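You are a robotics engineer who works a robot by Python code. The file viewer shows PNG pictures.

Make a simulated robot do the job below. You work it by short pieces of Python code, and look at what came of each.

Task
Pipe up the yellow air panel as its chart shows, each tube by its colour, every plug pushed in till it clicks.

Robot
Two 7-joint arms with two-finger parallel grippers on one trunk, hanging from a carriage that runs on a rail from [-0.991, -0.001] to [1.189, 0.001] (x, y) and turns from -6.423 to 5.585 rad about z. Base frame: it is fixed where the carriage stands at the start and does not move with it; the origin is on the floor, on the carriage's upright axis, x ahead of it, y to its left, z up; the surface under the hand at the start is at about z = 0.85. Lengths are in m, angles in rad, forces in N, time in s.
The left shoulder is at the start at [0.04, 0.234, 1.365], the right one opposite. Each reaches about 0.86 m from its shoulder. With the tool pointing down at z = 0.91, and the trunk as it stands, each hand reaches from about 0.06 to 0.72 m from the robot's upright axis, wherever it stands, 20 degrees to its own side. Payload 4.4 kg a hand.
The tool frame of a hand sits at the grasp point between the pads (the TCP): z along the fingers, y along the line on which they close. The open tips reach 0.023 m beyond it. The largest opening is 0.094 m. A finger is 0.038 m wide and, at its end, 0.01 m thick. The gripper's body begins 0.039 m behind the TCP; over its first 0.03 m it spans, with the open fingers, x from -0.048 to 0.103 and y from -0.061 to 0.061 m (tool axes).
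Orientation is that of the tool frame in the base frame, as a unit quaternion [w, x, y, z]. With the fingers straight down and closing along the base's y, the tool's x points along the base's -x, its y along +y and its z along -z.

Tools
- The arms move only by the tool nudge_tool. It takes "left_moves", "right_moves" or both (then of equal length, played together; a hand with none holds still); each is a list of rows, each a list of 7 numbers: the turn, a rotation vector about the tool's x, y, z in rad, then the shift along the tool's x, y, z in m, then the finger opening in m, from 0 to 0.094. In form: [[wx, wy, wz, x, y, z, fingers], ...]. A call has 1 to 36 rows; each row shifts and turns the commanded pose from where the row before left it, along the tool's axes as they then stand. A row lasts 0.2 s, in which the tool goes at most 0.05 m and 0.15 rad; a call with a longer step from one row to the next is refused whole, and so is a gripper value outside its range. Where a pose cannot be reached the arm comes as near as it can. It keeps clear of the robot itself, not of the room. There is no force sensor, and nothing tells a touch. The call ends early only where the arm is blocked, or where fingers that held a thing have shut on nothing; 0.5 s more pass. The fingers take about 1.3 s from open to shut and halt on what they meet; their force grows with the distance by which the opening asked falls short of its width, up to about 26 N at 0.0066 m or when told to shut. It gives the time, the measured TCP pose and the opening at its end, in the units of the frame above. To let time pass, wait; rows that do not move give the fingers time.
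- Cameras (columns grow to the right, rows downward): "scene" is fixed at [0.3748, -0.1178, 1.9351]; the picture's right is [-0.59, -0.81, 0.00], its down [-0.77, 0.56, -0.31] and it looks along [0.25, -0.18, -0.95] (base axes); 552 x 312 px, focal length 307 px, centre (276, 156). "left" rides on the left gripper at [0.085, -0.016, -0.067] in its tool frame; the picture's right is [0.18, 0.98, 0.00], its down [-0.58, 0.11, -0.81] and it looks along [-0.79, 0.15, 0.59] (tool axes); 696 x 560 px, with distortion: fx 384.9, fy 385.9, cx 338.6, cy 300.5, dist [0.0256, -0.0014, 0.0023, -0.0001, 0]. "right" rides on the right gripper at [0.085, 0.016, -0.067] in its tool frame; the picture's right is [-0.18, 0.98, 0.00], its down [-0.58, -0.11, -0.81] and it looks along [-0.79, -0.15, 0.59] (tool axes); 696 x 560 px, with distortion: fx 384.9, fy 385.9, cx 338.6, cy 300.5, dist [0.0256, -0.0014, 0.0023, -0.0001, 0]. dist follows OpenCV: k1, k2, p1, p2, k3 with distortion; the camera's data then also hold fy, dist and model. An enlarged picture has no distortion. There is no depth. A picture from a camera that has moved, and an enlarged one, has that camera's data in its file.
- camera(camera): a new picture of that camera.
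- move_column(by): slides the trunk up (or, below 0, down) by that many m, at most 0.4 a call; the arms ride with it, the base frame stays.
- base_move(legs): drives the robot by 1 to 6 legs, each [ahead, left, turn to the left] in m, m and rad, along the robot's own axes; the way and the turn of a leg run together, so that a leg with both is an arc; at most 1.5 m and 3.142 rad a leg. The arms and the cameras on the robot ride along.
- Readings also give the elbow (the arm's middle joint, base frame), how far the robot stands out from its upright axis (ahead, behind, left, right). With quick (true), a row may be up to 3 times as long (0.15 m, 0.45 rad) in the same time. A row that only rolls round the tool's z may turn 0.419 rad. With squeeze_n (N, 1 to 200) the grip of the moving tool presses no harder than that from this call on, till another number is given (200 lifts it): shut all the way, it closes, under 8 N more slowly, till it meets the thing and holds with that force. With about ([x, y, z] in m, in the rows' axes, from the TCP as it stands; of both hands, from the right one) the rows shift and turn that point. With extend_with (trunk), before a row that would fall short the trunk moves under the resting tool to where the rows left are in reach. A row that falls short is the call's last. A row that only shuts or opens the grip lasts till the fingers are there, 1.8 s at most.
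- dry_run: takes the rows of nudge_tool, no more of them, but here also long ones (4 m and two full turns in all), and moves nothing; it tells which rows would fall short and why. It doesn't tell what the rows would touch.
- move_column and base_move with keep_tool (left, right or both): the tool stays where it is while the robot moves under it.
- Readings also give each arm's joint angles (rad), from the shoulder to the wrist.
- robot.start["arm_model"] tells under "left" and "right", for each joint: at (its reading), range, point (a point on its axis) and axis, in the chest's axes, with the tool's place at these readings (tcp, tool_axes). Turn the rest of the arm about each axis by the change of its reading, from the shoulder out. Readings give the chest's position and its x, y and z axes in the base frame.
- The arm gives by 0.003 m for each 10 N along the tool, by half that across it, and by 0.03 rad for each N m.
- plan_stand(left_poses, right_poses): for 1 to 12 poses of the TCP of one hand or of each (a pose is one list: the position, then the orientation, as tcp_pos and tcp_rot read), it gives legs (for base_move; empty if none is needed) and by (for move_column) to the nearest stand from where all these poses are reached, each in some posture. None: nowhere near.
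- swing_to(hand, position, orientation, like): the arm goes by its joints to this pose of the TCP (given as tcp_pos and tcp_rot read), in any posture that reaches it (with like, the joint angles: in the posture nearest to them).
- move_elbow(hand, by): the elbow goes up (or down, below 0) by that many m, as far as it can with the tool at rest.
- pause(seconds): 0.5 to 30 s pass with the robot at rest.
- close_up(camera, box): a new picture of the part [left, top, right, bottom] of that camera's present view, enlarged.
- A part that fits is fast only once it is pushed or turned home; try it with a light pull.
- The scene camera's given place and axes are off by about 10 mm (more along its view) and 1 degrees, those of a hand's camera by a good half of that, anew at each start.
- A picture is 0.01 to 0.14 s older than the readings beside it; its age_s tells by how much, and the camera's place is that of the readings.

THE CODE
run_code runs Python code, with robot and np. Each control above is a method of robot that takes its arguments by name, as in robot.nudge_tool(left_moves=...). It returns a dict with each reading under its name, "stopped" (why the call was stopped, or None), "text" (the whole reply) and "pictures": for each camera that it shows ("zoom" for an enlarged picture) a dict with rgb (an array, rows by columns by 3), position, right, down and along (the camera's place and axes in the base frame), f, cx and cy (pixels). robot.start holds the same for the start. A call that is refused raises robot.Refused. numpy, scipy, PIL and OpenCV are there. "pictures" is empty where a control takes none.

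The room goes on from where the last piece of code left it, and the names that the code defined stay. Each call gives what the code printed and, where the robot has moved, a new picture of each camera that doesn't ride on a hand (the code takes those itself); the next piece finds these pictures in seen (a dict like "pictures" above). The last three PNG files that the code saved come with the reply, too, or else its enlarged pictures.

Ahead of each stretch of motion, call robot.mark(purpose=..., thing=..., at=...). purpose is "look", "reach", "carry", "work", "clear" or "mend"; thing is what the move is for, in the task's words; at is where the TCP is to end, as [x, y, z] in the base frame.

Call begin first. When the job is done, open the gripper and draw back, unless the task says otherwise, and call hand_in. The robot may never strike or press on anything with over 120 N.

Request:
begin()

```text
The code runs in /workdir/runs/start0.
t: 0.0
left_tcp_pos: [0.4479, 0.0336, 1.2686]
left_tcp_rot: [-0.001, 0.0, 1.0, -0.001]
left_grip_width: 0.0939
left_joint angles: [1.337, 0.321, -1.103, 1.902, 1.477, -2.011, 1.506]
left_elbow: [0.3982, 0.3233, 1.2947]
right_tcp_pos: [0.2995, -0.3358, 1.1693]
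right_tcp_rot: [-0.001, -0.001, 1.0, 0.0]
right_grip_width: 0.0939
right_joint angles: [0.433, 1.342, -0.473, 2.51, 1.424, -1.721, 1.026]
right_elbow: [0.1053, -0.5946, 1.2853]
trunk travel left (down, up): [-0.502, 0.268]
robot x, y, heading: [-0.0009, -0.0024, -0.006]
stands out: [0.496, 0.094, 0.397, 0.672]
chest position: [0.0012, -0.0001, 1.3649]
chest axes: [[1.0, 0.0, 0.0], [0.0, 1.0, 0.0], [0.0, 0.0, 1.0]]
at 0 s; pictures: scene
```

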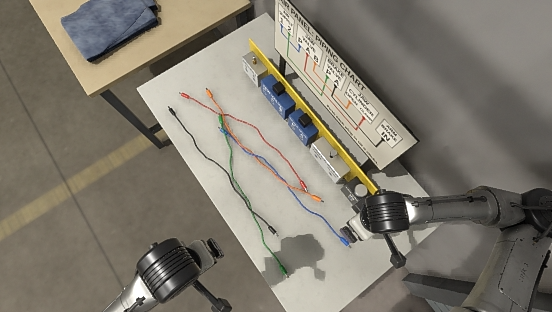

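```python
from PIL import Image
import json
print(robot.start.keys())
print(robot.start['arm_model'])
def save(p,name,scale=1):
    im=Image.fromarray(p['rgb'])
    if scale!=1: im=im.resize((int(im.width*scale),int(im.height*scale)),Image.LANCZOS)
    im.save(name)
r=robot.close_up(camera='scene',box=[265,0,425,175]); z1=r['pictures']['zoom']; save(z1,'z1.png'); print(r['text'],{k:v for k,v in z1.items() if k!='rgb'},z1['rgb'].shape)
r=robot.close_up(camera='scene',box=[230,30,400,220]); z2=r['pictures']['zoom']; save(z2,'z2.png')
r=robot.close_up(camera='scene',box=[150,70,370,290]); z3=r['pictures']['zoom']; save(z3,'z3.png')
```

```text
dict_keys(['stopped', 'text', 't', 'left_tcp_pos', 'left_tcp_rot', 'left_grip_width', 'left_joint angles', 'left_elbow', 'right_tcp_pos', 'right_tcp_rot', 'right_grip_width', 'right_joint angles', 'right_elbow', 'trunk travel left (down, up)', 'robot x, y, heading', 'stands out', 'chest position', 'chest axes', 'pictures', 'arm_model'])
{'left': {'at': [1.33762, 0.32114, -1.10218, 1.90154, 1.47602, -2.0101, 1.50692], 'range': [[-1.15192, 2.96706], [-0.40143, 2.56563], [-2.56563, 2.56563], [0.03491, 2.51327], [-2.86234, 2.86234], [-2.00713, 2.00713], [-3.00197, 3.00197]], 'point': [[0.04, 0.1614, 0.0], [0.04, 0.2343, 0.0], [0.1437, 0.2698, -0.0246], [0.3976, 0.3261, -0.0704], [0.4348, 0.2327, -0.0288], [0.4476, 0.0328, 0.0654], [0.4476, 0.0328, 0.0104]], 'axis': [[0.0, -1.0, 0.0], [0.231, 0.0, 0.973], [-0.9232, -0.3156, 0.2192], [-0.0674, -0.4285, -0.901], [-0.058, 0.9032, -0.4252], [-0.9979, -0.064, 0.0], [0.0001, -0.0001, 1.0]], 'slides': [False, False, False, False, False, False, False], 'tcp': [0.4476, 0.0328, -0.0966], 'tool_axes': [[-1.0, -0.0002, 0.0001], [-0.0002, 1.0, 0.0001], [-0.0001, 0.0001, -1.0]]}, 'right': {'at': [0.43302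, 1.34181, -0.47351, 2.50996, 1.42436, -1.72124, 1.02678], 'range': [[-1.15192, 2.96706], [-0.40143, 2.56563], [-2.56563, 2.56563], [0.03491, 2.51327], [-2.86234, 2.86234], [-2.00713, 2.00713], [-3.00197, 3.00197]], 'point': [[0.04, -0.1614, 0.0], [0.04, -0.2344, 0.0], [0.0507, -0.3438, -0.0231], [0.1068, -0.5958, -0.0781], [0.1867, -0.523, -0.0671], [0.2997, -0.3355, -0.0342], [0.2996, -0.3355, -0.0892]], 'axis': [[0.0, -1.0, 0.0], [-0.9077, 0.0, -0.4196], [0.0953, -0.9739, -0.206], [0.0501, -0.202, 0.9781], [0.5101, 0.8471, 0.1488], [0.8568, -0.5157, -0.0012], [-0.0016, -0.0004, -1.0]], 'slides': [False, False, False, False, False, False, False], 'tcp': [0.2994, -0.3355, -0.1962], 'tool_axes': [[-1.0, -0.0021, 0.0016], [-0.0021, 1.0, -0.0004], [-0.0016, -0.0004, -1.0]]}}
1.78 times; it has an f, cx and cy of its own {'position': array([ 0.3748, -0.1178,  1.9351]), 'right': array([-0.5881, -0.8088,  0.    ]), 'down': array([-0.7685,  0.5587, -0.3118]), 'along': array([ 0.2522, -0.1834, -0.9501]), 'f': 547.2, 'cx': 153.0, 'cy': 278.1, 'age_s': 0.073} (312, 552, 3)
at 0 s; pictures: z1.png, z2.png, z3.png
```

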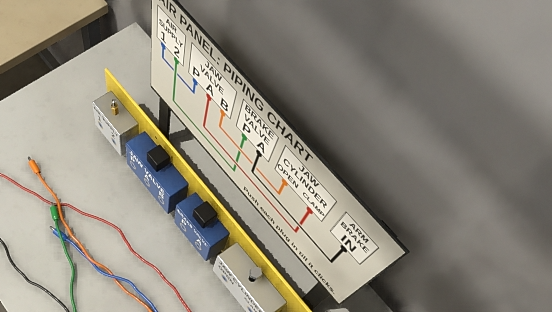

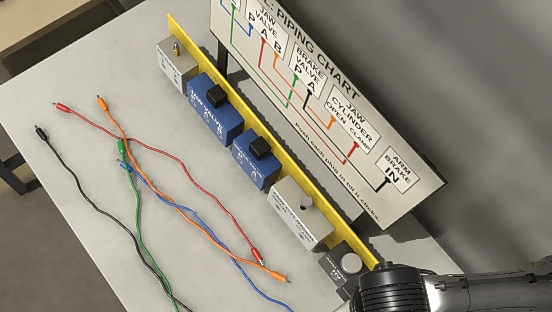

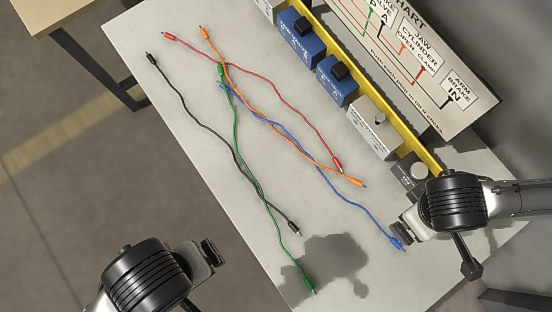

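```python
import cv2
def mosaic(cam,x0,y0,nx,ny,w=92,h=52):
    rows=[]
    for j in range(ny):
        row=[]
        for i in range(nx):
            p=robot.close_up(camera=cam,box=[x0+i*w,y0+j*h,x0+(i+1)*w,y0+(j+1)*h])['pictures']['zoom']
            if i==0 and j==0: first=dict(p)
            row.append(p['rgb'])
        rows.append(np.hstack(row))
    first['rgb']=np.vstack(rows)
    return first
M0=mosaic('scene',130,0,4,6)
print({k:v for k,v in M0.items() if k!='rgb'},M0['rgb'].shape)
save(M0,'M0.png')
L0=robot.camera(camera='left')['pictures']['left']; R0=robot.camera(camera='right')['pictures']['right']
print({k:v for k,v in L0.items() if k!='rgb'})
save(L0,'L0.png'); save(R0,'R0.png')
```

```text
{'position': array([ 0.3748, -0.1178,  1.9351]), 'right': array([-0.5881, -0.8088,  0.    ]), 'down': array([-0.7685,  0.5587, -0.3118]), 'along': array([ 0.2522, -0.1834, -0.9501]), 'f': 1841.4, 'cx': 876.0, 'cy': 936.0, 'age_s': 0.073} (1872, 2208, 3)
{'position': array([0.3627, 0.0152, 1.3371]), 'right': array([-1.856e-01,  9.827e-01,  1.000e-04]), 'down': array([0.582 , 0.1099, 0.8057]), 'along': array([ 0.7917,  0.1496, -0.5923]), 'f': 384.9, 'cx': 338.6, 'cy': 300.5, 'fy': 385.9, 'dist': array([ 0.0256, -0.0014,  0.0023, -0.0001,  0.    ]), 'model': 'radial', 'age_s': 0.041}
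at 0 s; pictures: L0.png, R0.png
```

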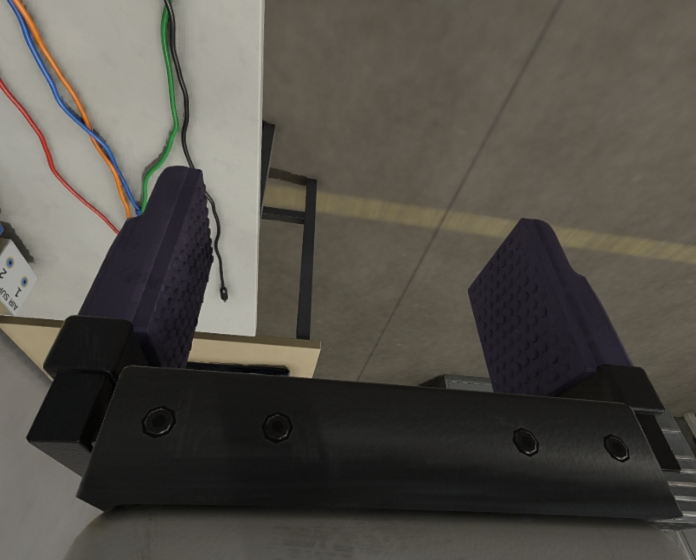

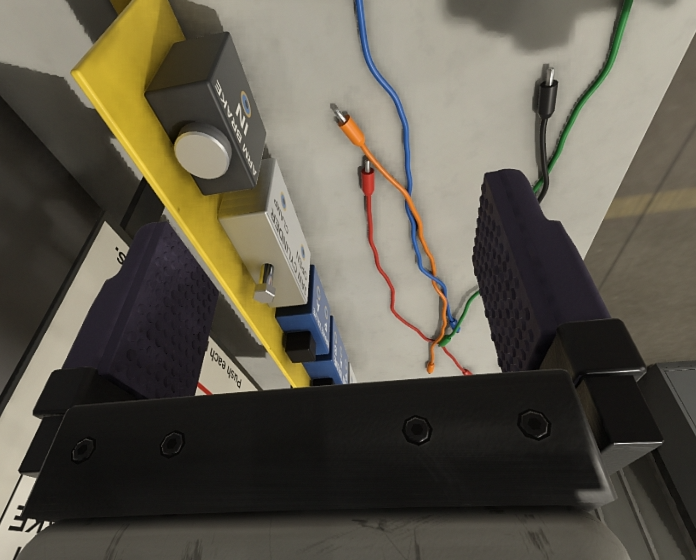

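View /workdir/runs/start0/M0.png

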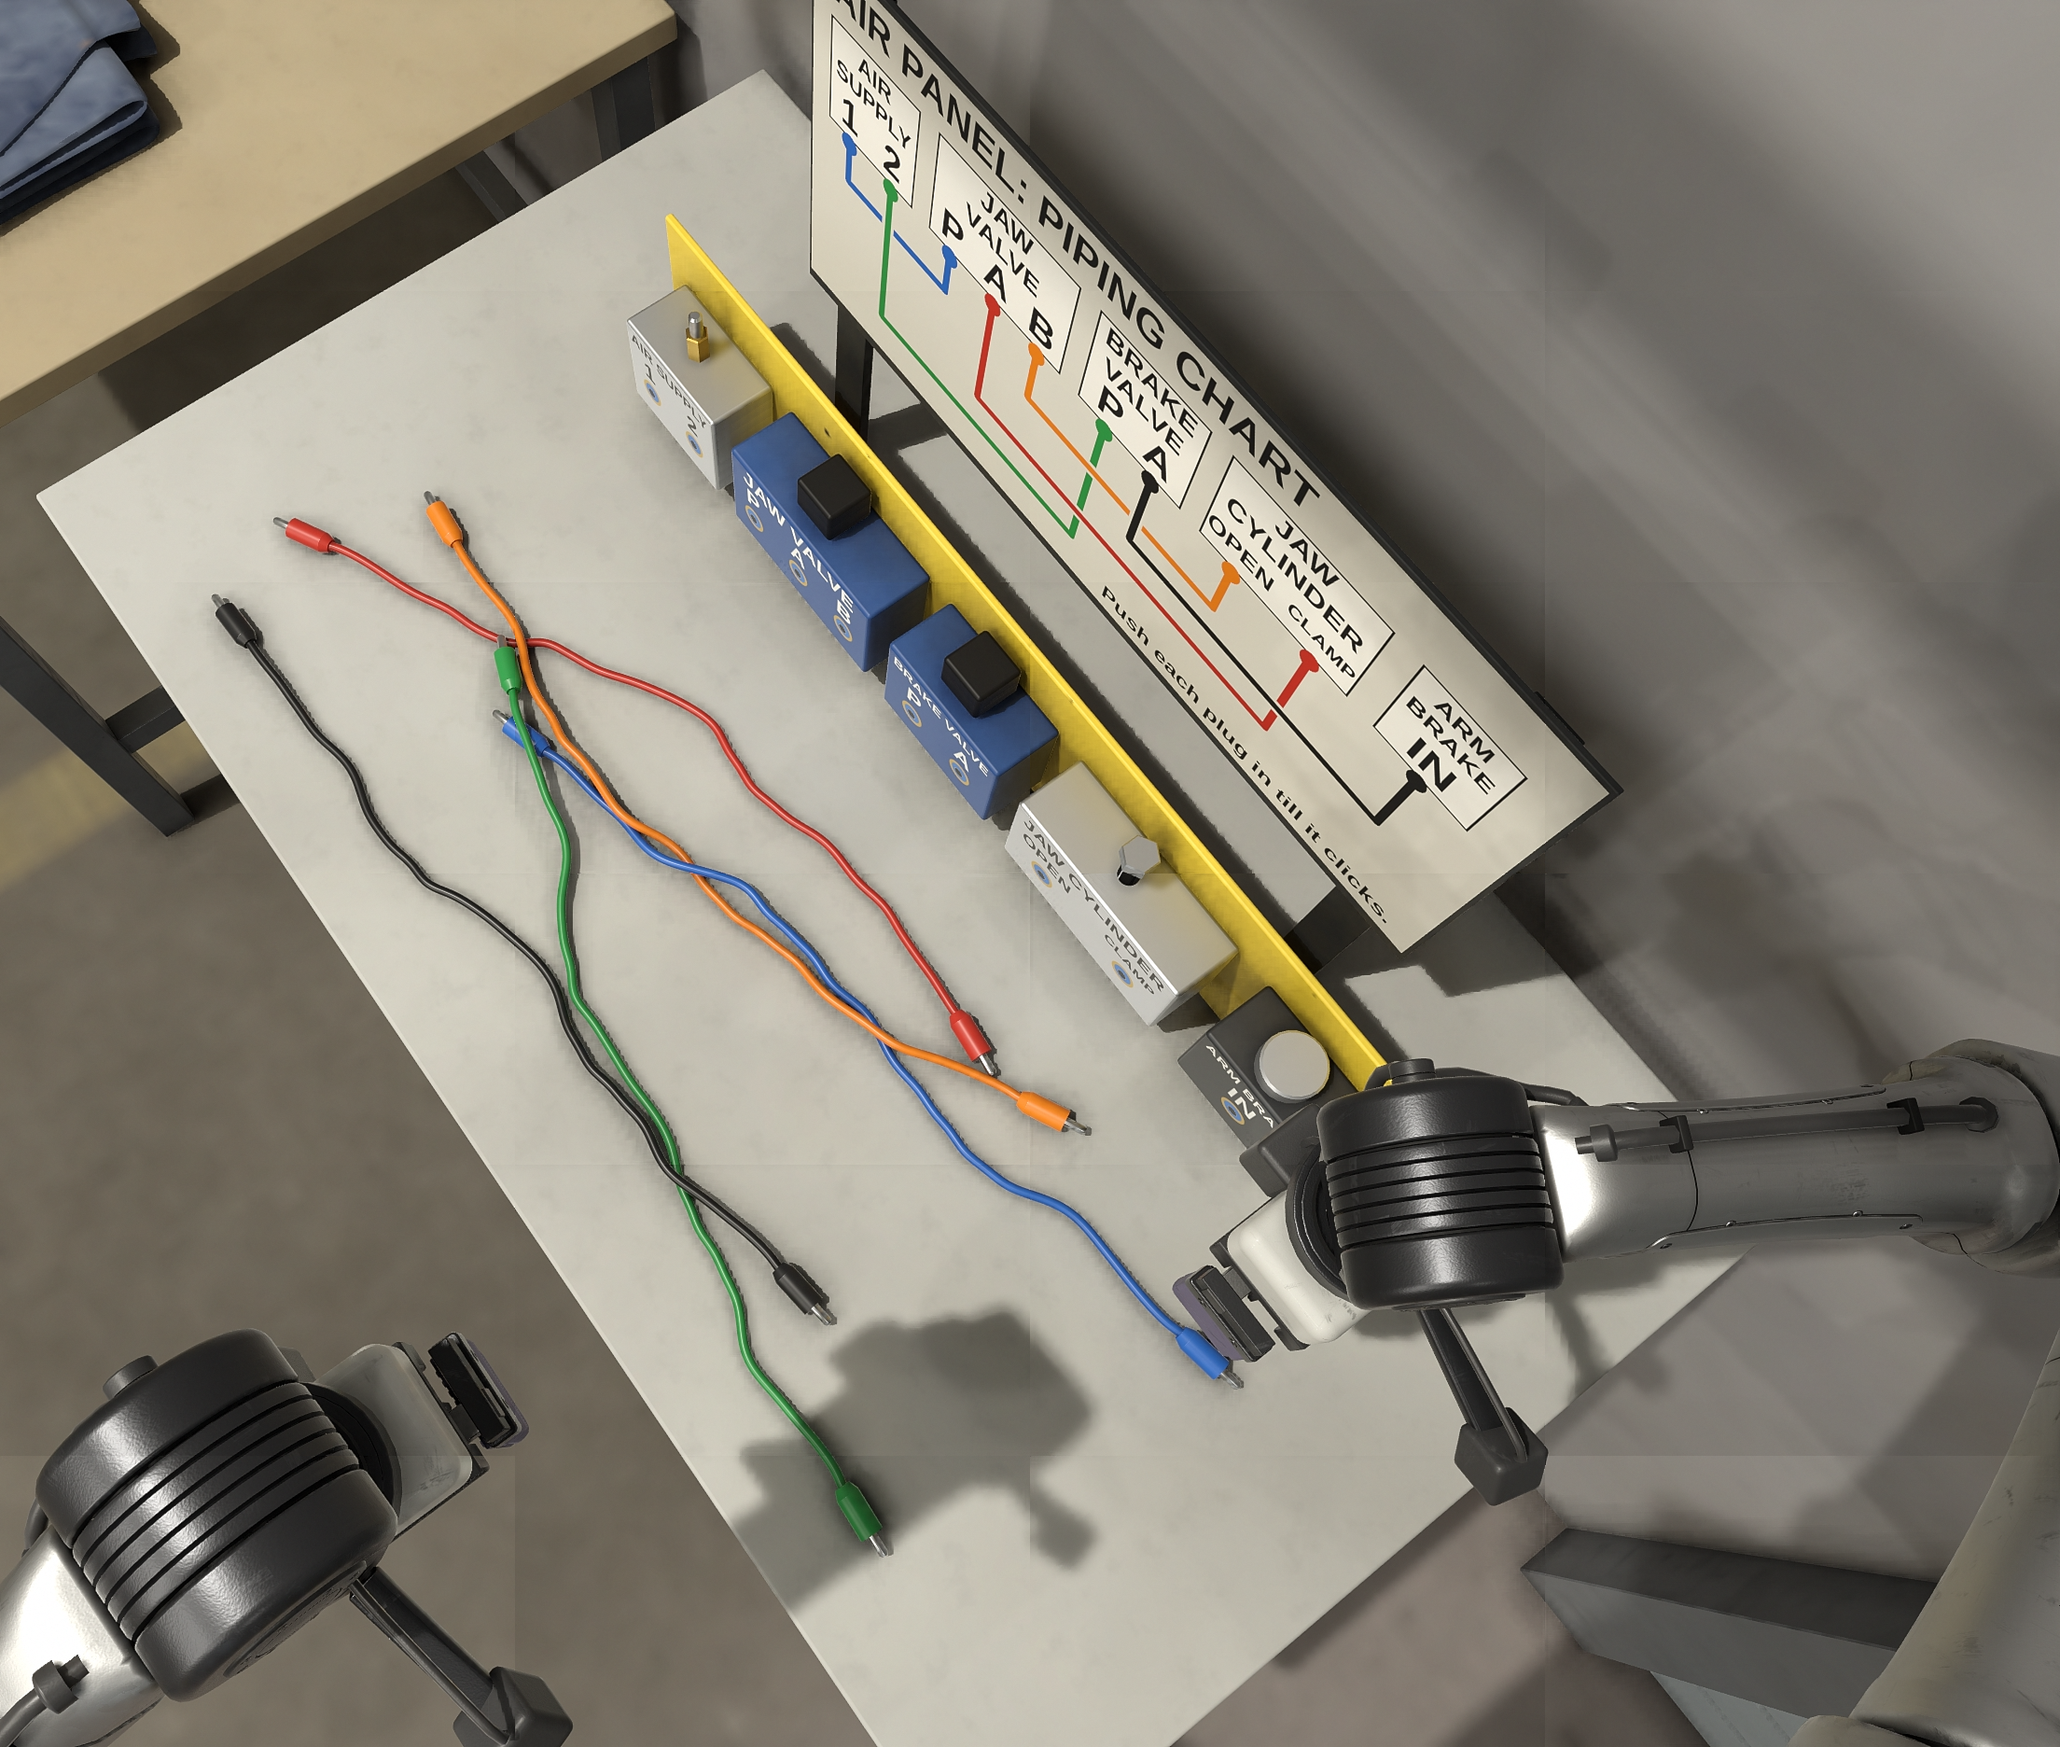

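```python
from scipy.spatial.transform import Rotation as Rot
np.set_printoptions(precision=4,suppress=True,linewidth=150)
def camR(p): 
    return np.array([p['right'],p['down'],p['along']]).T
def ray(p,u,v):
    if p.get('dist') is not None:
        K=np.array([[p['f'],0,p['cx']],[0,p['fy'],p['cy']],[0,0,1]])
        x,y=cv2.undistortPoints(np.array([[[u,v]]],float),K,np.array(p['dist']))[0,0]
    else:
        x,y=(u-p['cx'])/p['f'],(v-p['cy'])/p.get('fy',p['f'])
    d=camR(p)@np.array([x,y,1]); return np.array(p['position']),d/np.linalg.norm(d)
def onz(p,u,v,z):
    o,d=ray(p,u,v); return o+d*(z-o[2])/d[2]
def proj(p,X):
    c=(np.atleast_2d(X)-p['position'])@camR(p)
    if p.get('dist') is not None:
        K=np.array([[p['f'],0,p['cx']],[0,p['fy'],p['cy']],[0,0,1]])
        return cv2.projectPoints(c,np.zeros(3),np.zeros(3),K,np.array(p['dist']))[0][:,0].squeeze()
    return np.c_[c[:,0]/c[:,2]*p['f']+p['cx'],c[:,1]/c[:,2]*p.get('fy',p['f'])+p['cy']].squeeze()
def tri(*rays):
    A=np.zeros((3,3));b=np.zeros(3)
    for o,d in rays:
        P=np.eye(3)-np.outer(d,d);A+=P;b+=P@o
    X=np.linalg.solve(A,b)
    return X,[float(np.linalg.norm(np.cross(X-o,d))) for o,d in rays]
s=2208/2081
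for n,(u,v) in dict(c1=(38,500),c2=(771,70),edge=(888,1760),e2=(1185,1760),e3=(1760,1270),e4=(1690,1110)).items(): print(n,onz(M0,u*s,v*s,.85))
pl=dict(red1=((277,527),(335,551)),or1=((432,497),(460,552)),bk1=((217,601),(256,652)),gr1=((506,642),(516,700)),bl1=((499,719),(553,757)),
 red2=((1003,1083),(967,1022)),or2=((1101,1142),(1030,1107)),bl2=((1251,1398),(1192,1345)),bk2=((838,1335),(786,1278)),gr2=((892,1570),(853,1497)))
for n,(a,b) in pl.items():
    A=onz(M0,a[0]*s,a[1]*s,.857);B=onz(M0,b[0]*s,b[1]*s,.857);print(n,A,B,np.linalg.norm(A-B),np.degrees(np.arctan2(*(A-B)[[1,0]])))
for n,a,b in [('IN',(1245,1121),(246,104)),('clamp',(1133,983),(283,200)),('open',(1051,882),(301,252)),('or2tip',(1101,1142),(332,104)),('red2tip',(1003,1083),(366,156)),('bk2tip',(838,1335),(549,64))]:
    print(n,tri(ray(M0,a[0]*s,a[1]*s),ray(R0,*b)))
for n,a,b in [('1',(659,397),(24,284)),('2',(702,449),(10,263)),('bk1tip',(217,601),(225,302)),('corner',(38,500),(256,336))]:
    print(n,tri(ray(M0,a[0]*s,a[1]*s),ray(L0,*b)))
z=robot.close_up(camera='right',box=[200,60,400,220])['pictures']['zoom'];save(z,'a.png')
z=robot.close_up(camera='right',box=[490,40,606,133])['pictures']['zoom'];save(z,'b.png');print({k:v for k,v in z.items() if k!='rgb'},z['rgb'].shape)
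z=robot.close_up(camera='right',box=[380,285,496,378])['pictures']['zoom'];save(z,'c.png')
```

```text
c1 [ 1.2222 -0.0432  0.85  ]
c2 [ 1.2253 -0.6837  0.85  ]
edge [ 0.2204 -0.0491  0.85  ]
e2 [ 0.1218 -0.1847  0.85  ]
e3 [ 0.1235 -0.6434  0.85  ]
e4 [ 0.2198 -0.6794  0.85  ]
red1 [ 1.099 -0.169  0.857] [ 1.0589 -0.1921  0.857 ] 0.04634270343579362 29.926954219420754
or1 [ 1.0554 -0.2695  0.857 ] [ 1.0069 -0.2622  0.857 ] 0.04905911197873892 -8.579955977272082
bk1 [ 1.0734 -0.1061  0.857 ] [ 1.0239 -0.1084  0.857 ] 0.04956390145426801 2.5464418731208034
gr1 [ 0.9298 -0.2507  0.857 ] [ 0.8893 -0.2327  0.857 ] 0.04428168469052296 -23.949525771352665
bl1 [ 0.8843 -0.2158  0.857 ] [ 0.8397 -0.2301  0.857 ] 0.04681451472897445 17.798039033534828
red2 [ 0.4876 -0.338   0.857 ] [ 0.5322 -0.3436  0.857 ] 0.044969270501586805 172.79971131160693
or2 [ 0.4222 -0.3645  0.857 ] [ 0.4656 -0.3423  0.857 ] 0.04870391865343688 -152.90243747071213
bl2 [ 0.2504 -0.3407  0.857 ] [ 0.2946 -0.3319  0.857 ] 0.045075825481529774 -168.6994552961596
bk2 [ 0.4244 -0.1632  0.857 ] [ 0.4702 -0.1574  0.857 ] 0.046107525772423344 -172.82730928474888
gr2 [ 0.2996 -0.1107  0.857 ] [ 0.345 -0.116  0.857] 0.04567610226062945 173.30487092099065
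IN (array([ 0.3795, -0.438 ,  0.876 ]), [0.0017785135797373987, 0.0017785135797373458])
clamp (array([ 0.4871, -0.4352,  0.8834]), [0.002096745118780128, 0.00209674511878026])
open (array([ 0.5685, -0.4345,  0.8885]), [0.0011048316696217618, 0.0011048316696218967])
or2tip (array([ 0.4225, -0.3679,  0.8213]), [0.0048405209047451825, 0.004840520904745296])
red2tip (array([ 0.4895, -0.3397,  0.824 ]), [0.005099349715860622, 0.0050993497158606385])
bk2tip (array([ 0.4195, -0.1582,  0.8396]), [0.008045859944032382, 0.008045859944032265])
1 (array([ 1.0011, -0.433 ,  0.9006]), [0.0016785007372033792, 0.0016785007372034943])
2 (array([ 0.9525, -0.4358,  0.8947]), [0.002407676470432545, 0.0024076764704325446])
bk1tip (array([ 1.0904, -0.1051,  0.8313]), [0.0008052976761663784, 0.0008052976761663718])
corner (array([ 1.2487, -0.0383,  0.8172]), [0.002675236246975797, 0.002675236246975779])
{'position': array([ 0.2156, -0.3185,  1.237 ]), 'right': array([0.1819, 0.9833, 0.001 ]), 'down': array([ 0.582 , -0.1086,  0.8059]), 'along': array([ 0.7926, -0.146 , -0.592 ]), 'f': 2348.8, 'cx': -913.6, 'cy': 1570.6, 'age_s': 0.048} (562, 696, 3)
at 0 s; pictures: a.png, b.png, c.png
```

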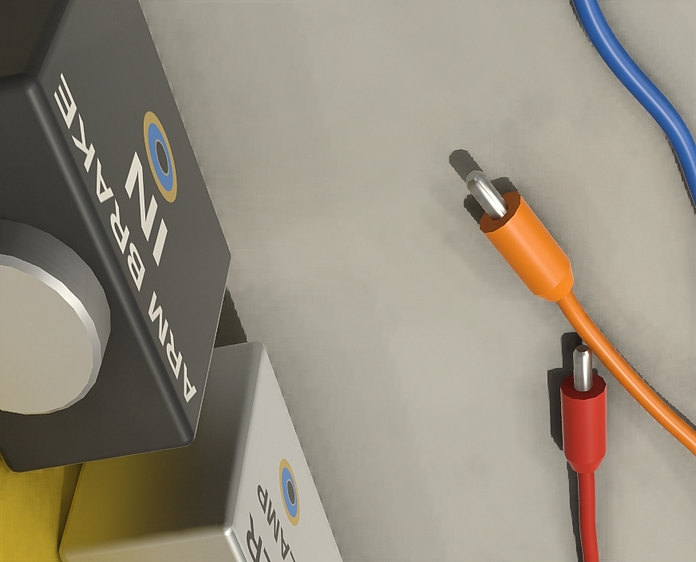

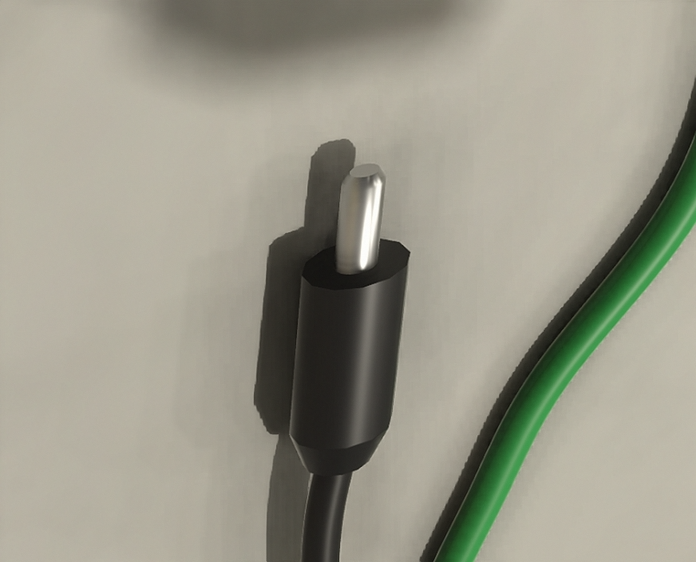

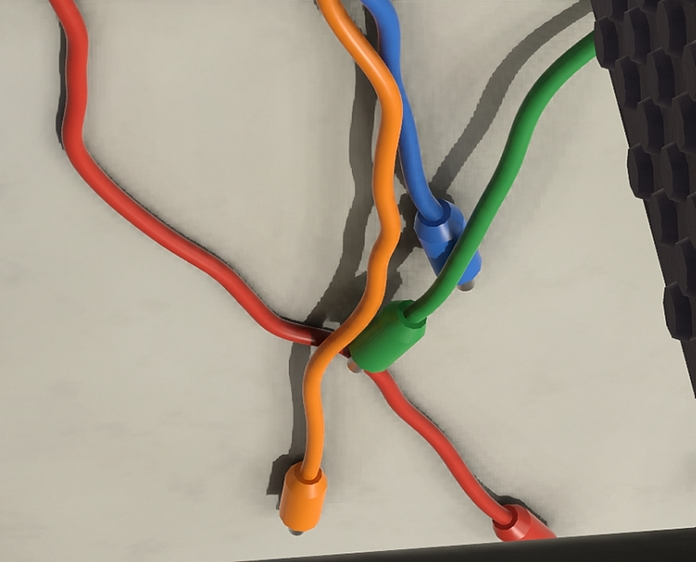

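```python
import time
print({k:v for k,v in robot.start.items() if k not in('pictures','arm_model','text')})
def hires(cam,box,zoom):
    W,H,f0=(552,312,307.) if cam=='scene' else (696,560,385.)
    w,h=W/zoom,H/zoom
    x0,y0,x1,y1=box
    nx=max(1,int(np.ceil((x1-x0-w)/(w*.92)-1e-6))+1); ny=max(1,int(np.ceil((y1-y0-h)/(h*.92)-1e-6))+1)
    xs=np.linspace(x0,max(x0,x1-w),nx); ys=np.linspace(y0,max(y0,y1-h),ny)
    tiles=[]
    for y in ys:
        for x in xs:
            x=min(max(x,0),W-w);y=min(max(y,0),H-h)
            tiles.append(robot.close_up(camera=cam,box=[int(x),int(y),int(x)+int(w),int(y)+int(h)])['pictures']['zoom'])
    f=f0*zoom
    lo=np.min([[-t['cx']/t['f'],-t['cy']/t['f']] for t in tiles],0)
    hi=np.max([[(t['rgb'].shape[1]-t['cx'])/t['f'],(t['rgb'].shape[0]-t['cy'])/t['f']] for t in tiles],0)
    cx,cy=-lo*f; Wn,Hn=((hi-lo)*f).astype(int)
    out=np.zeros((Hn,Wn,3),np.uint8)
    for t in tiles:
        k=f/t['f']
        # continuous coords (pixel centre at i+.5)
        A=np.array([[k,0,cx-k*t['cx']+.5*k-.5],[0,k,cy-k*t['cy']+.5*k-.5]])
        im=cv2.warpAffine(t['rgb'],A,(Wn,Hn),flags=cv2.INTER_CUBIC,borderMode=cv2.BORDER_REPLICATE)
        m=cv2.warpAffine(np.ones(t['rgb'].shape[:2],np.uint8),A,(Wn,Hn),flags=cv2.INTER_NEAREST)>0
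        out[m]=im[m]
    t=tiles[0]
    return dict(rgb=out,position=t['position'],right=t['right'],down=t['down'],along=t['along'],f=f,cx=cx,cy=cy,cam=cam)
t0=time.time()
HR0=hires('right',[0,0,696,400],3); save(HR0,'HR0.png')
HL0=hires('left',[0,0,340,380],4); save(HL0,'HL0.png')
S=hires('scene',[368,104,552,312],3); save(S,'a.png')
print(time.time()-t0,HR0['rgb'].shape,HL0['rgb'].shape)
```

```text
{'stopped': None, 't': 0.0, 'left_tcp_pos': [0.4479, 0.0336, 1.2686], 'left_tcp_rot': [-0.001, 0.0, 1.0, -0.001], 'left_grip_width': 0.0939, 'left_joint angles': [1.337, 0.321, -1.103, 1.902, 1.477, -2.011, 1.506], 'left_elbow': [0.3982, 0.3233, 1.2947], 'right_tcp_pos': [0.2995, -0.3358, 1.1693], 'right_tcp_rot': [-0.001, -0.001, 1.0, 0.0], 'right_grip_width': 0.0939, 'right_joint angles': [0.433, 1.342, -0.473, 2.51, 1.424, -1.721, 1.026], 'right_elbow': [0.1053, -0.5946, 1.2853], 'trunk travel left (down, up)': [-0.502, 0.268], 'robot x, y, heading': [-0.0009, -0.0024, -0.006], 'stands out': [0.496, 0.094, 0.397, 0.672], 'chest position': [0.0012, -0.0001, 1.3649], 'chest axes': [[1.0, 0.0, 0.0], [0.0, 1.0, 0.0], [0.0, 0.0, 1.0]]}
22.615105152130127 (1191, 2057, 3) (1508, 1342, 3)
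at 0 s; pictures: HL0.png, a.png
```

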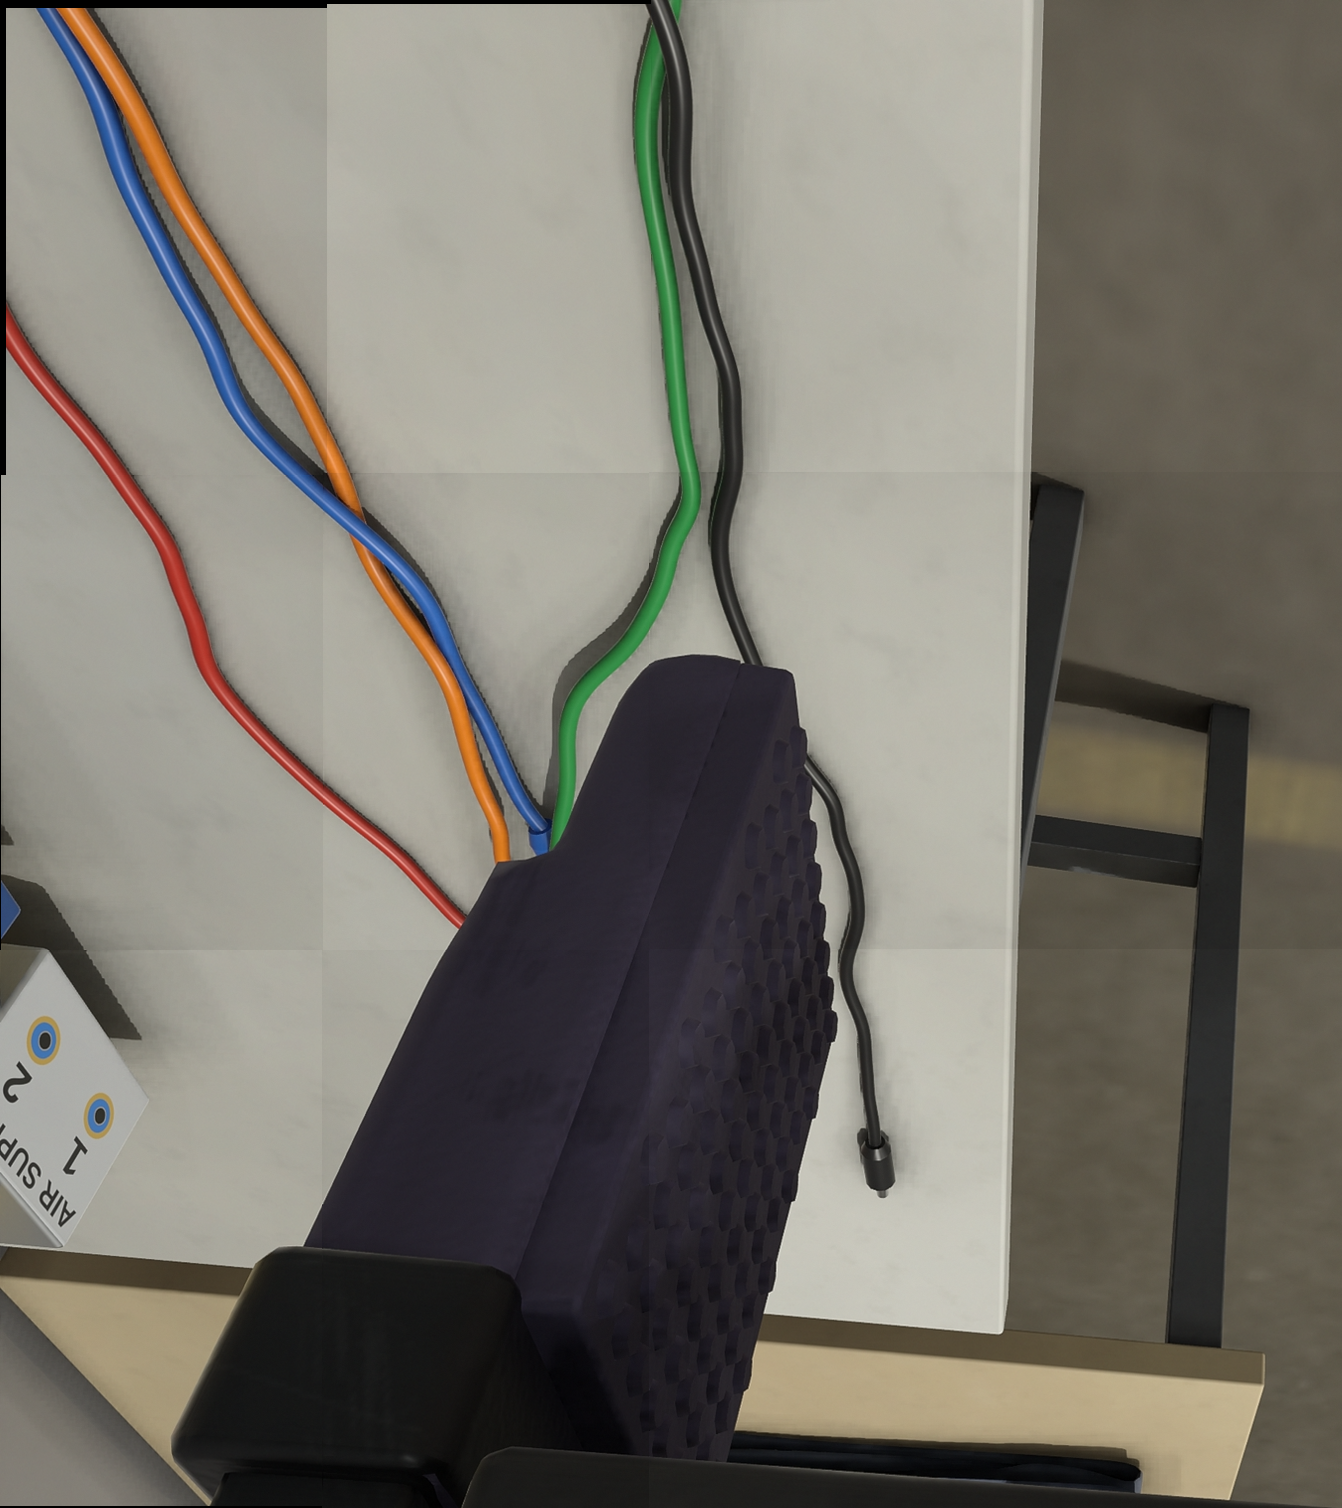

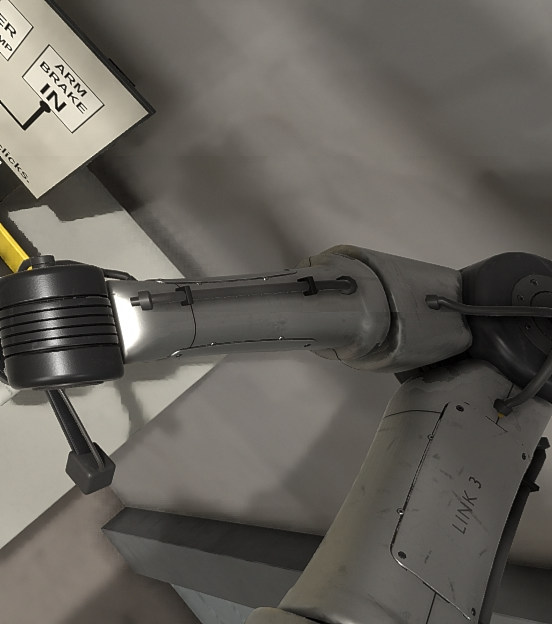

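View /workdir/runs/start0/HR0.png

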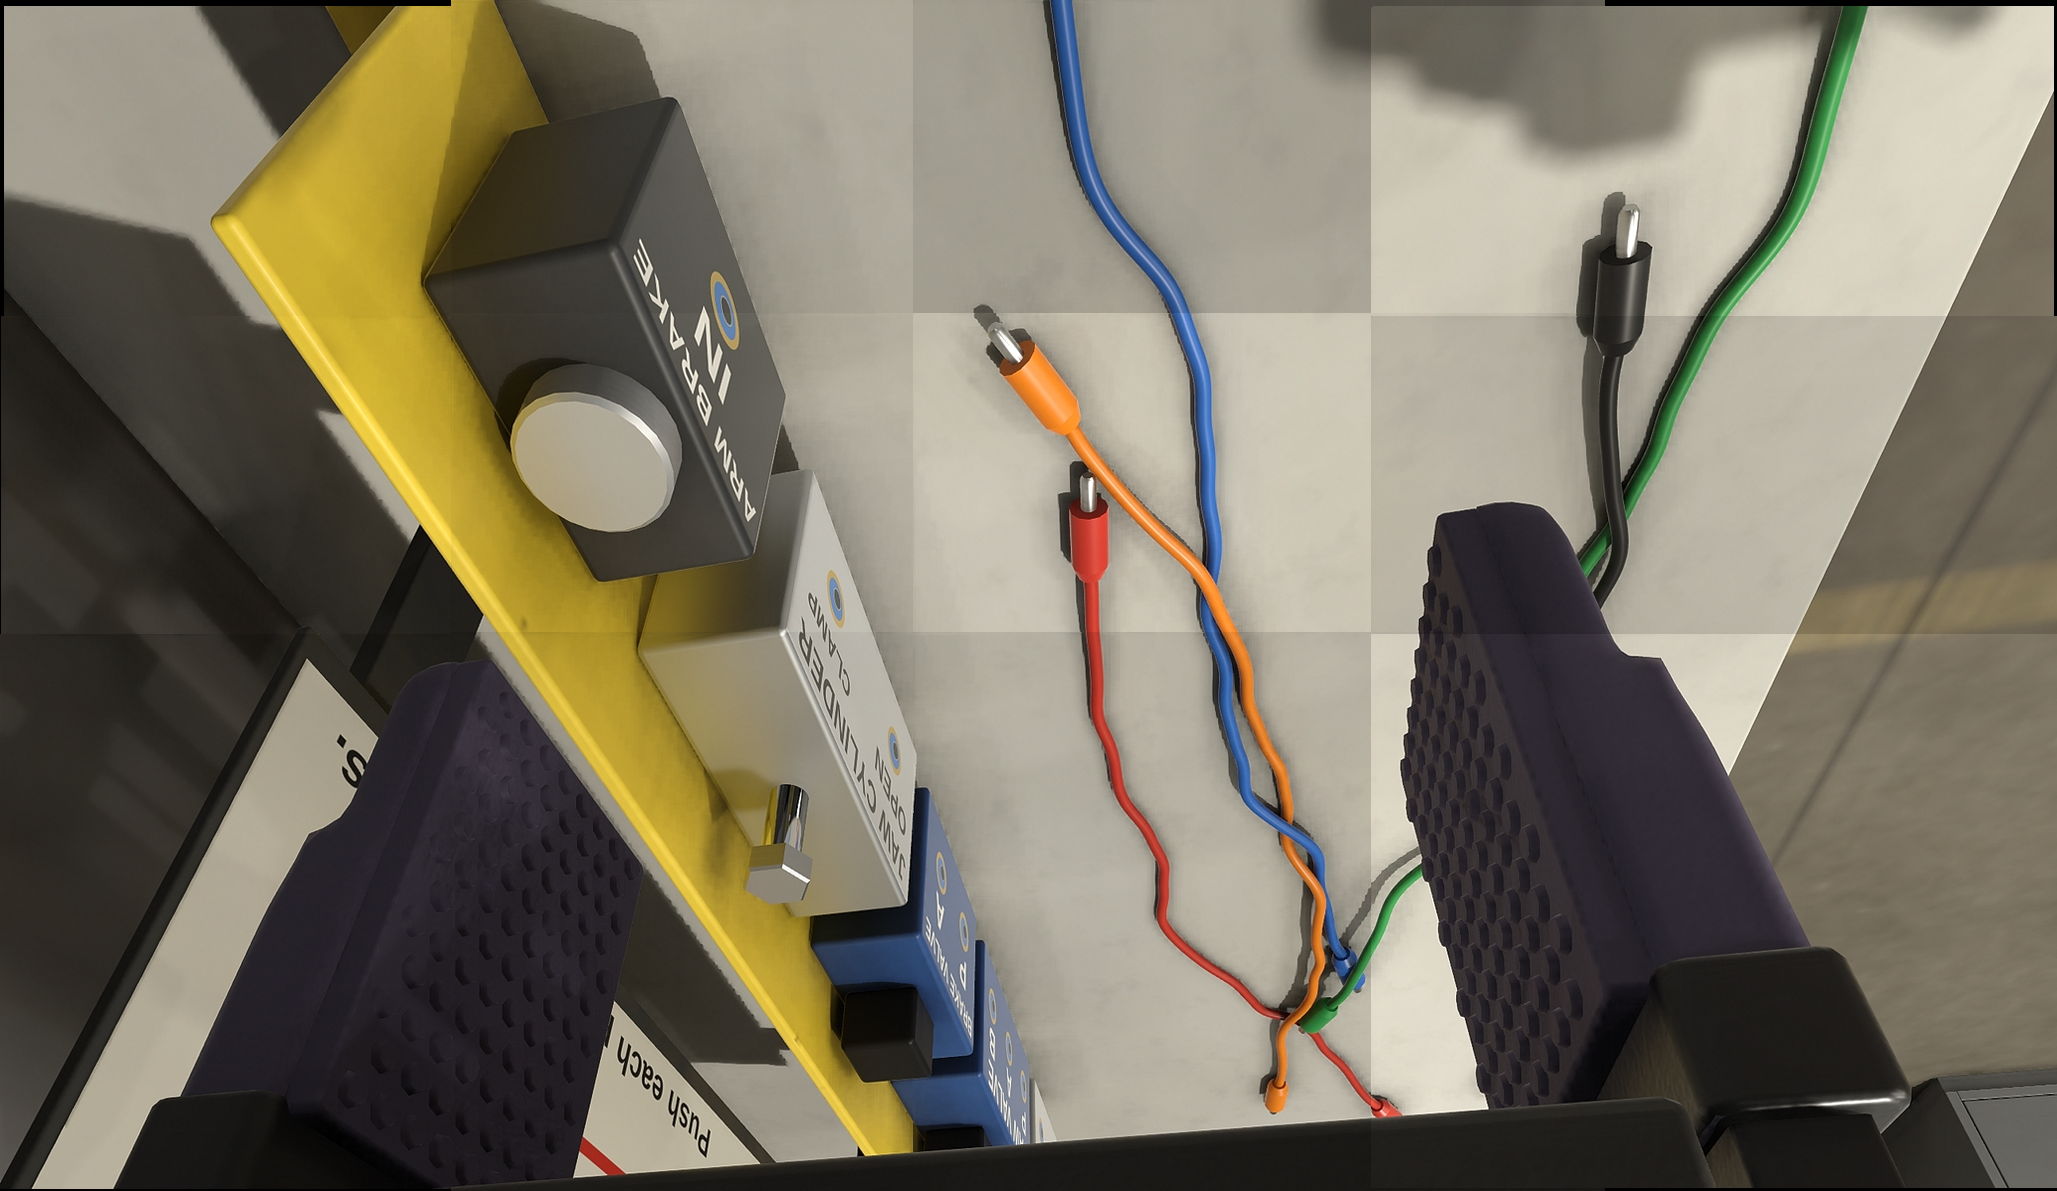

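```python
from scipy.optimize import least_squares
VIEWS={'M0':dict(M0,cam='scene'),'HR0':HR0,'HL0':HL0}
OBS=[] # view,name,u,v,sigma(px)
def add(view,d,sc=1,sig=1.5):
    for n,(u,v) in d.items():
        OBS[:]=[o for o in OBS if not(o[0]==view and o[1]==n)]
        OBS.append((view,n,u*sc,v*sc,sig))
add('M0',dict(IN=(1245,1121),CL=(1133,983),OP=(1051,882),bA=(969,779),bP=(920,719),jB=(851,634),jA=(806,578),jP=(761,522),s2=(702,449),s1=(659,397),
 or2tip=(1100,1141),red2tip=(1002,1082),bk2tip=(837,1334),or1tip=(433,498),bl1tip=(500,720),bk1tip=(218,602),knob=(1304,1076),nut=(1150,863),
 cylc1=(1189,1005),cylc2=(1031,814),chart1=(1415,961),tc=(38,500),supb=(638,396),supt=(633,322),sol2a=(988,724),sol2b=(951,679),sol2c=(1031,684)),s,2)
add('HR0',dict(IN=(725,311),CL=(836,599),OP=(895,750),bA=(941,872),bP=(964,932),jB=(992,1006),jA=(1009,1049),jP=(1024,1088),or2tip=(995,329),red2tip=(1088,476),bk2tip=(1631,208),or1tip=(1273,1111),bl1tip=(1359,989),knob=(593,462),nut=(778,883),cylc1=(785,631),cylc2=(906,903),chart1=(307,659),sol2a=(912,1036),sol2b=(931,1076),sol2c=(841,1041)),1,2)
add('HL0',dict(s2=(44,1040),s1=(99,1115),bk1tip=(882,1194),tc=(1001,1332),supb=(148,1101),supt=(60,1245)),1,2)
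CAMS=['scene','left','right']
CAL={c:np.zeros(6) for c in CAMS}
def corr(p,cal=None):
    c=(cal or CAL)[p['cam']]
    R0_=camR(p); U,_,Vt=np.linalg.svd(R0_); R0_=U@Vt
    R=R0_@Rot.from_rotvec(c[:3]).as_matrix()
    q=dict(p); q['position']=np.array(p['position'])+R0_@c[3:]; q['right'],q['down'],q['along']=R.T
    return q
PORTS=['s1','s2','jP','jA','jB','bP','bA','OP','CL','IN']
def BA(extra=None):
    names=sorted({o[1] for o in OBS if sum(oo[1]==o[1] for oo in OBS)>1})
    X0=[tri(*[ray(corr(VIEWS[o[0]]),o[2],o[3]) for o in OBS if o[1]==n])[0] for n in names]
    def unpack(x):
        return {c:x[6*i:6*i+6] for i,c in enumerate(CAMS)},{n:x[18+3*i:21+3*i] for i,n in enumerate(names)}
    def res(x):
        cal,P=unpack(x); V={k:corr(v,cal) for k,v in VIEWS.items()}
        r=[(proj(V[o[0]],P[o[1]])-o[2:4])/o[4] for o in OBS if o[1] in P]
        r+=[cal['scene']/[.012,.012,.012,.007,.007,.012],cal['left']/([.007]*3+[.004]*3),cal['right']/([.007]*3+[.004]*3)]
        if extra: r.append(extra(P))
        return np.concatenate(r)
    sol=least_squares(res,np.r_[np.concatenate([CAL[c] for c in CAMS]),np.ravel(X0)],x_scale=.001)
    print('cost',sol.cost,len(sol.fun),len(sol.x))
    return unpack(sol.x)
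def ex(P):
    zs=np.array([P[n][2]-.0075 for n in ['or2tip','red2tip','bk2tip','or1tip','bk1tip']]+[P['tc'][2]])
    return np.r_[(zs-zs.mean())/.002,(zs.mean()-.85)/.01,(P['OP'][2]-P['CL'][2])/.0005,(P['jP'][2]-P['jB'][2])/.0005,(P['s1'][2]-P['s2'][2])/.0005]
CAL,PT=BA(ex)
print(CAL)
for n in PT: print(n,PT[n])
# finger shape
def qR(q): return Rot.from_quat([q[1],q[2],q[3],q[0]]).as_matrix()
Rt=qR(robot.start['right_tcp_rot']);pt=np.array(robot.start['right_tcp_pos'])
for (u,v),y in [((1438,515),.047),((1402,775),.047),((1610,1010),.047),((490,661),-.047),((643,862),-.047),((322,1115),-.047)]:
    o,d=ray(HR0,u,v);o=Rt.T@(o-pt);d=Rt.T@d; print((u,v),o+d*(y-o[1])/d[1])
print(o)
def ony(p,u,v,y):
    o,d=ray(p,u,v); return o+d*(y-o[1])/d[1]
Mc=corr(VIEWS['M0'])
print('chart top',ony(Mc,1624*s,797*s,PT['chart1'][1]),ony(Mc,819*s,271*s,PT['chart1'][1]))
```

```text
cost 21.487918233256654 136 99
{'scene': array([-0.0157, -0.0035,  0.0008,  0.0067, -0.0038, -0.0043]), 'left': array([-0.0047,  0.0001, -0.0001, -0.0006,  0.0003, -0.0006]), 'right': array([-0.0057, -0.0032, -0.0057,  0.0031, -0.001 ,  0.0008])}
CL [ 0.4719 -0.4243  0.9084]
IN [ 0.3664 -0.4245  0.91  ]
OP [ 0.5518 -0.4236  0.9084]
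bA [ 0.6364 -0.4238  0.9081]
bP [ 0.6876 -0.4235  0.908 ]
bk1tip [ 1.058  -0.0997  0.857 ]
bk2tip [ 0.4114 -0.1568  0.8556]
bl1tip [ 0.8701 -0.2092  0.8547]
chart1 [ 0.3803 -0.5238  1.019 ]
cylc1 [ 0.4372 -0.4249  0.9646]
cylc2 [ 0.5827 -0.4239  0.9638]
jA [ 0.8117 -0.4227  0.9086]
jB [ 0.7615 -0.4231  0.9085]
jP [ 0.863  -0.4225  0.9085]
knob [ 0.3666 -0.4495  0.9756]
nut [ 0.5115 -0.4483  1.0027]
or1tip [ 1.0389 -0.2621  0.8559]
or2tip [ 0.4111 -0.3562  0.8591]
red2tip [ 0.4747 -0.3322  0.8555]
s1 [ 0.9792 -0.4202  0.9138]
s2 [ 0.9293 -0.4204  0.9137]
sol2a [ 0.6349 -0.4312  0.9952]
sol2b [ 0.6702 -0.4309  0.9963]
sol2c [ 0.6413 -0.4663  0.9913]
supb [ 1.0004 -0.418   0.8896]
supt [ 1.0044 -0.4232  0.9662]
tc [ 1.2073 -0.0365  0.8484]
(1438, 515) [0.0077 0.047  0.0296]
(1402, 775) [-0.0309  0.047   0.0297]
(1610, 1010) [ 0.0061  0.047  -0.0257]
(490, 661) [ 0.0157 -0.047   0.0193]
(643, 862) [-0.0192 -0.047   0.0206]
(322, 1115) [ 0.0153 -0.047  -0.0297]
[ 0.084   0.0175 -0.0675]
chart top [ 0.3795 -0.5238  1.2824] [ 0.9348 -0.5238  1.0146]
at 0 s; pictures: none, as the robot has not moved
```

```python
def crop(p,u,v,w,h=None,sc=1,name='a.png',marks=(),grid=0):
    h=h or w
    u0,v0=int(u-w/2),int(v-h/2)
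    im=Image.fromarray(p['rgb']).crop((u0,v0,u0+w,v0+h)).resize((int(w*sc),int(h*sc)),Image.BICUBIC)
    a=np.array(im)
    for m in marks:
        cv2.drawMarker(a,(int(round((m[0]-u0)*sc-.5)),int(round((m[1]-v0)*sc-.5))),(255,0,255),cv2.MARKER_CROSS,9,1)
    if name: Image.fromarray(a).save(name); print(name,'origin',u0,v0,'scale',sc)
    return a
def boxpts(xs,ys,zs): return np.array([[x,y,z] for x in xs for y in ys for z in zs])
B=np.r_[boxpts([-.048,.048],[-.061,0,.061],[-.039,-.069]),boxpts([-.019,.019],[.057,-.057],[.023])]
a=crop(Mc,1420,1340,500,560,2,'a.png',proj(Mc,pt+B@Rt.T))
Image.fromarray((255*(a/255)**.6).astype(np.uint8)).save('a.png')
pl_=np.array(robot.start['left_tcp_pos'])
a=crop(Mc,330,1620,640,500,2,'b.png',proj(Mc,pl_+B@Rt.T))
Image.fromarray((255*(a/255)**.6).astype(np.uint8)).save('b.png')
for u,v in [(1253,1165),(1270,1155),(1333,1117)]:
    o,d=ray(Mc,u*s,v*s);o=Rt.T@(o-pt);d=Rt.T@d; print([o+d*(z-o[2])/d[2] for z in(-.04,-.07,-.1)])
```

```text
a.png origin 1170 1060 scale 2
b.png origin 10 1370 scale 2
[array([-0.0525,  0.0077, -0.04  ]), array([-0.0533,  0.016 , -0.07  ]), array([-0.0541,  0.0244, -0.1   ])]
[array([-0.0515, -0.0008, -0.04  ]), array([-0.0524,  0.0079, -0.07  ]), array([-0.0532,  0.0166, -0.1   ])]
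[array([-0.048 , -0.0327, -0.04  ]), array([-0.049 , -0.0227, -0.07  ]), array([-0.05  , -0.0127, -0.1   ])]
at 0 s; pictures: a.png, b.png
```

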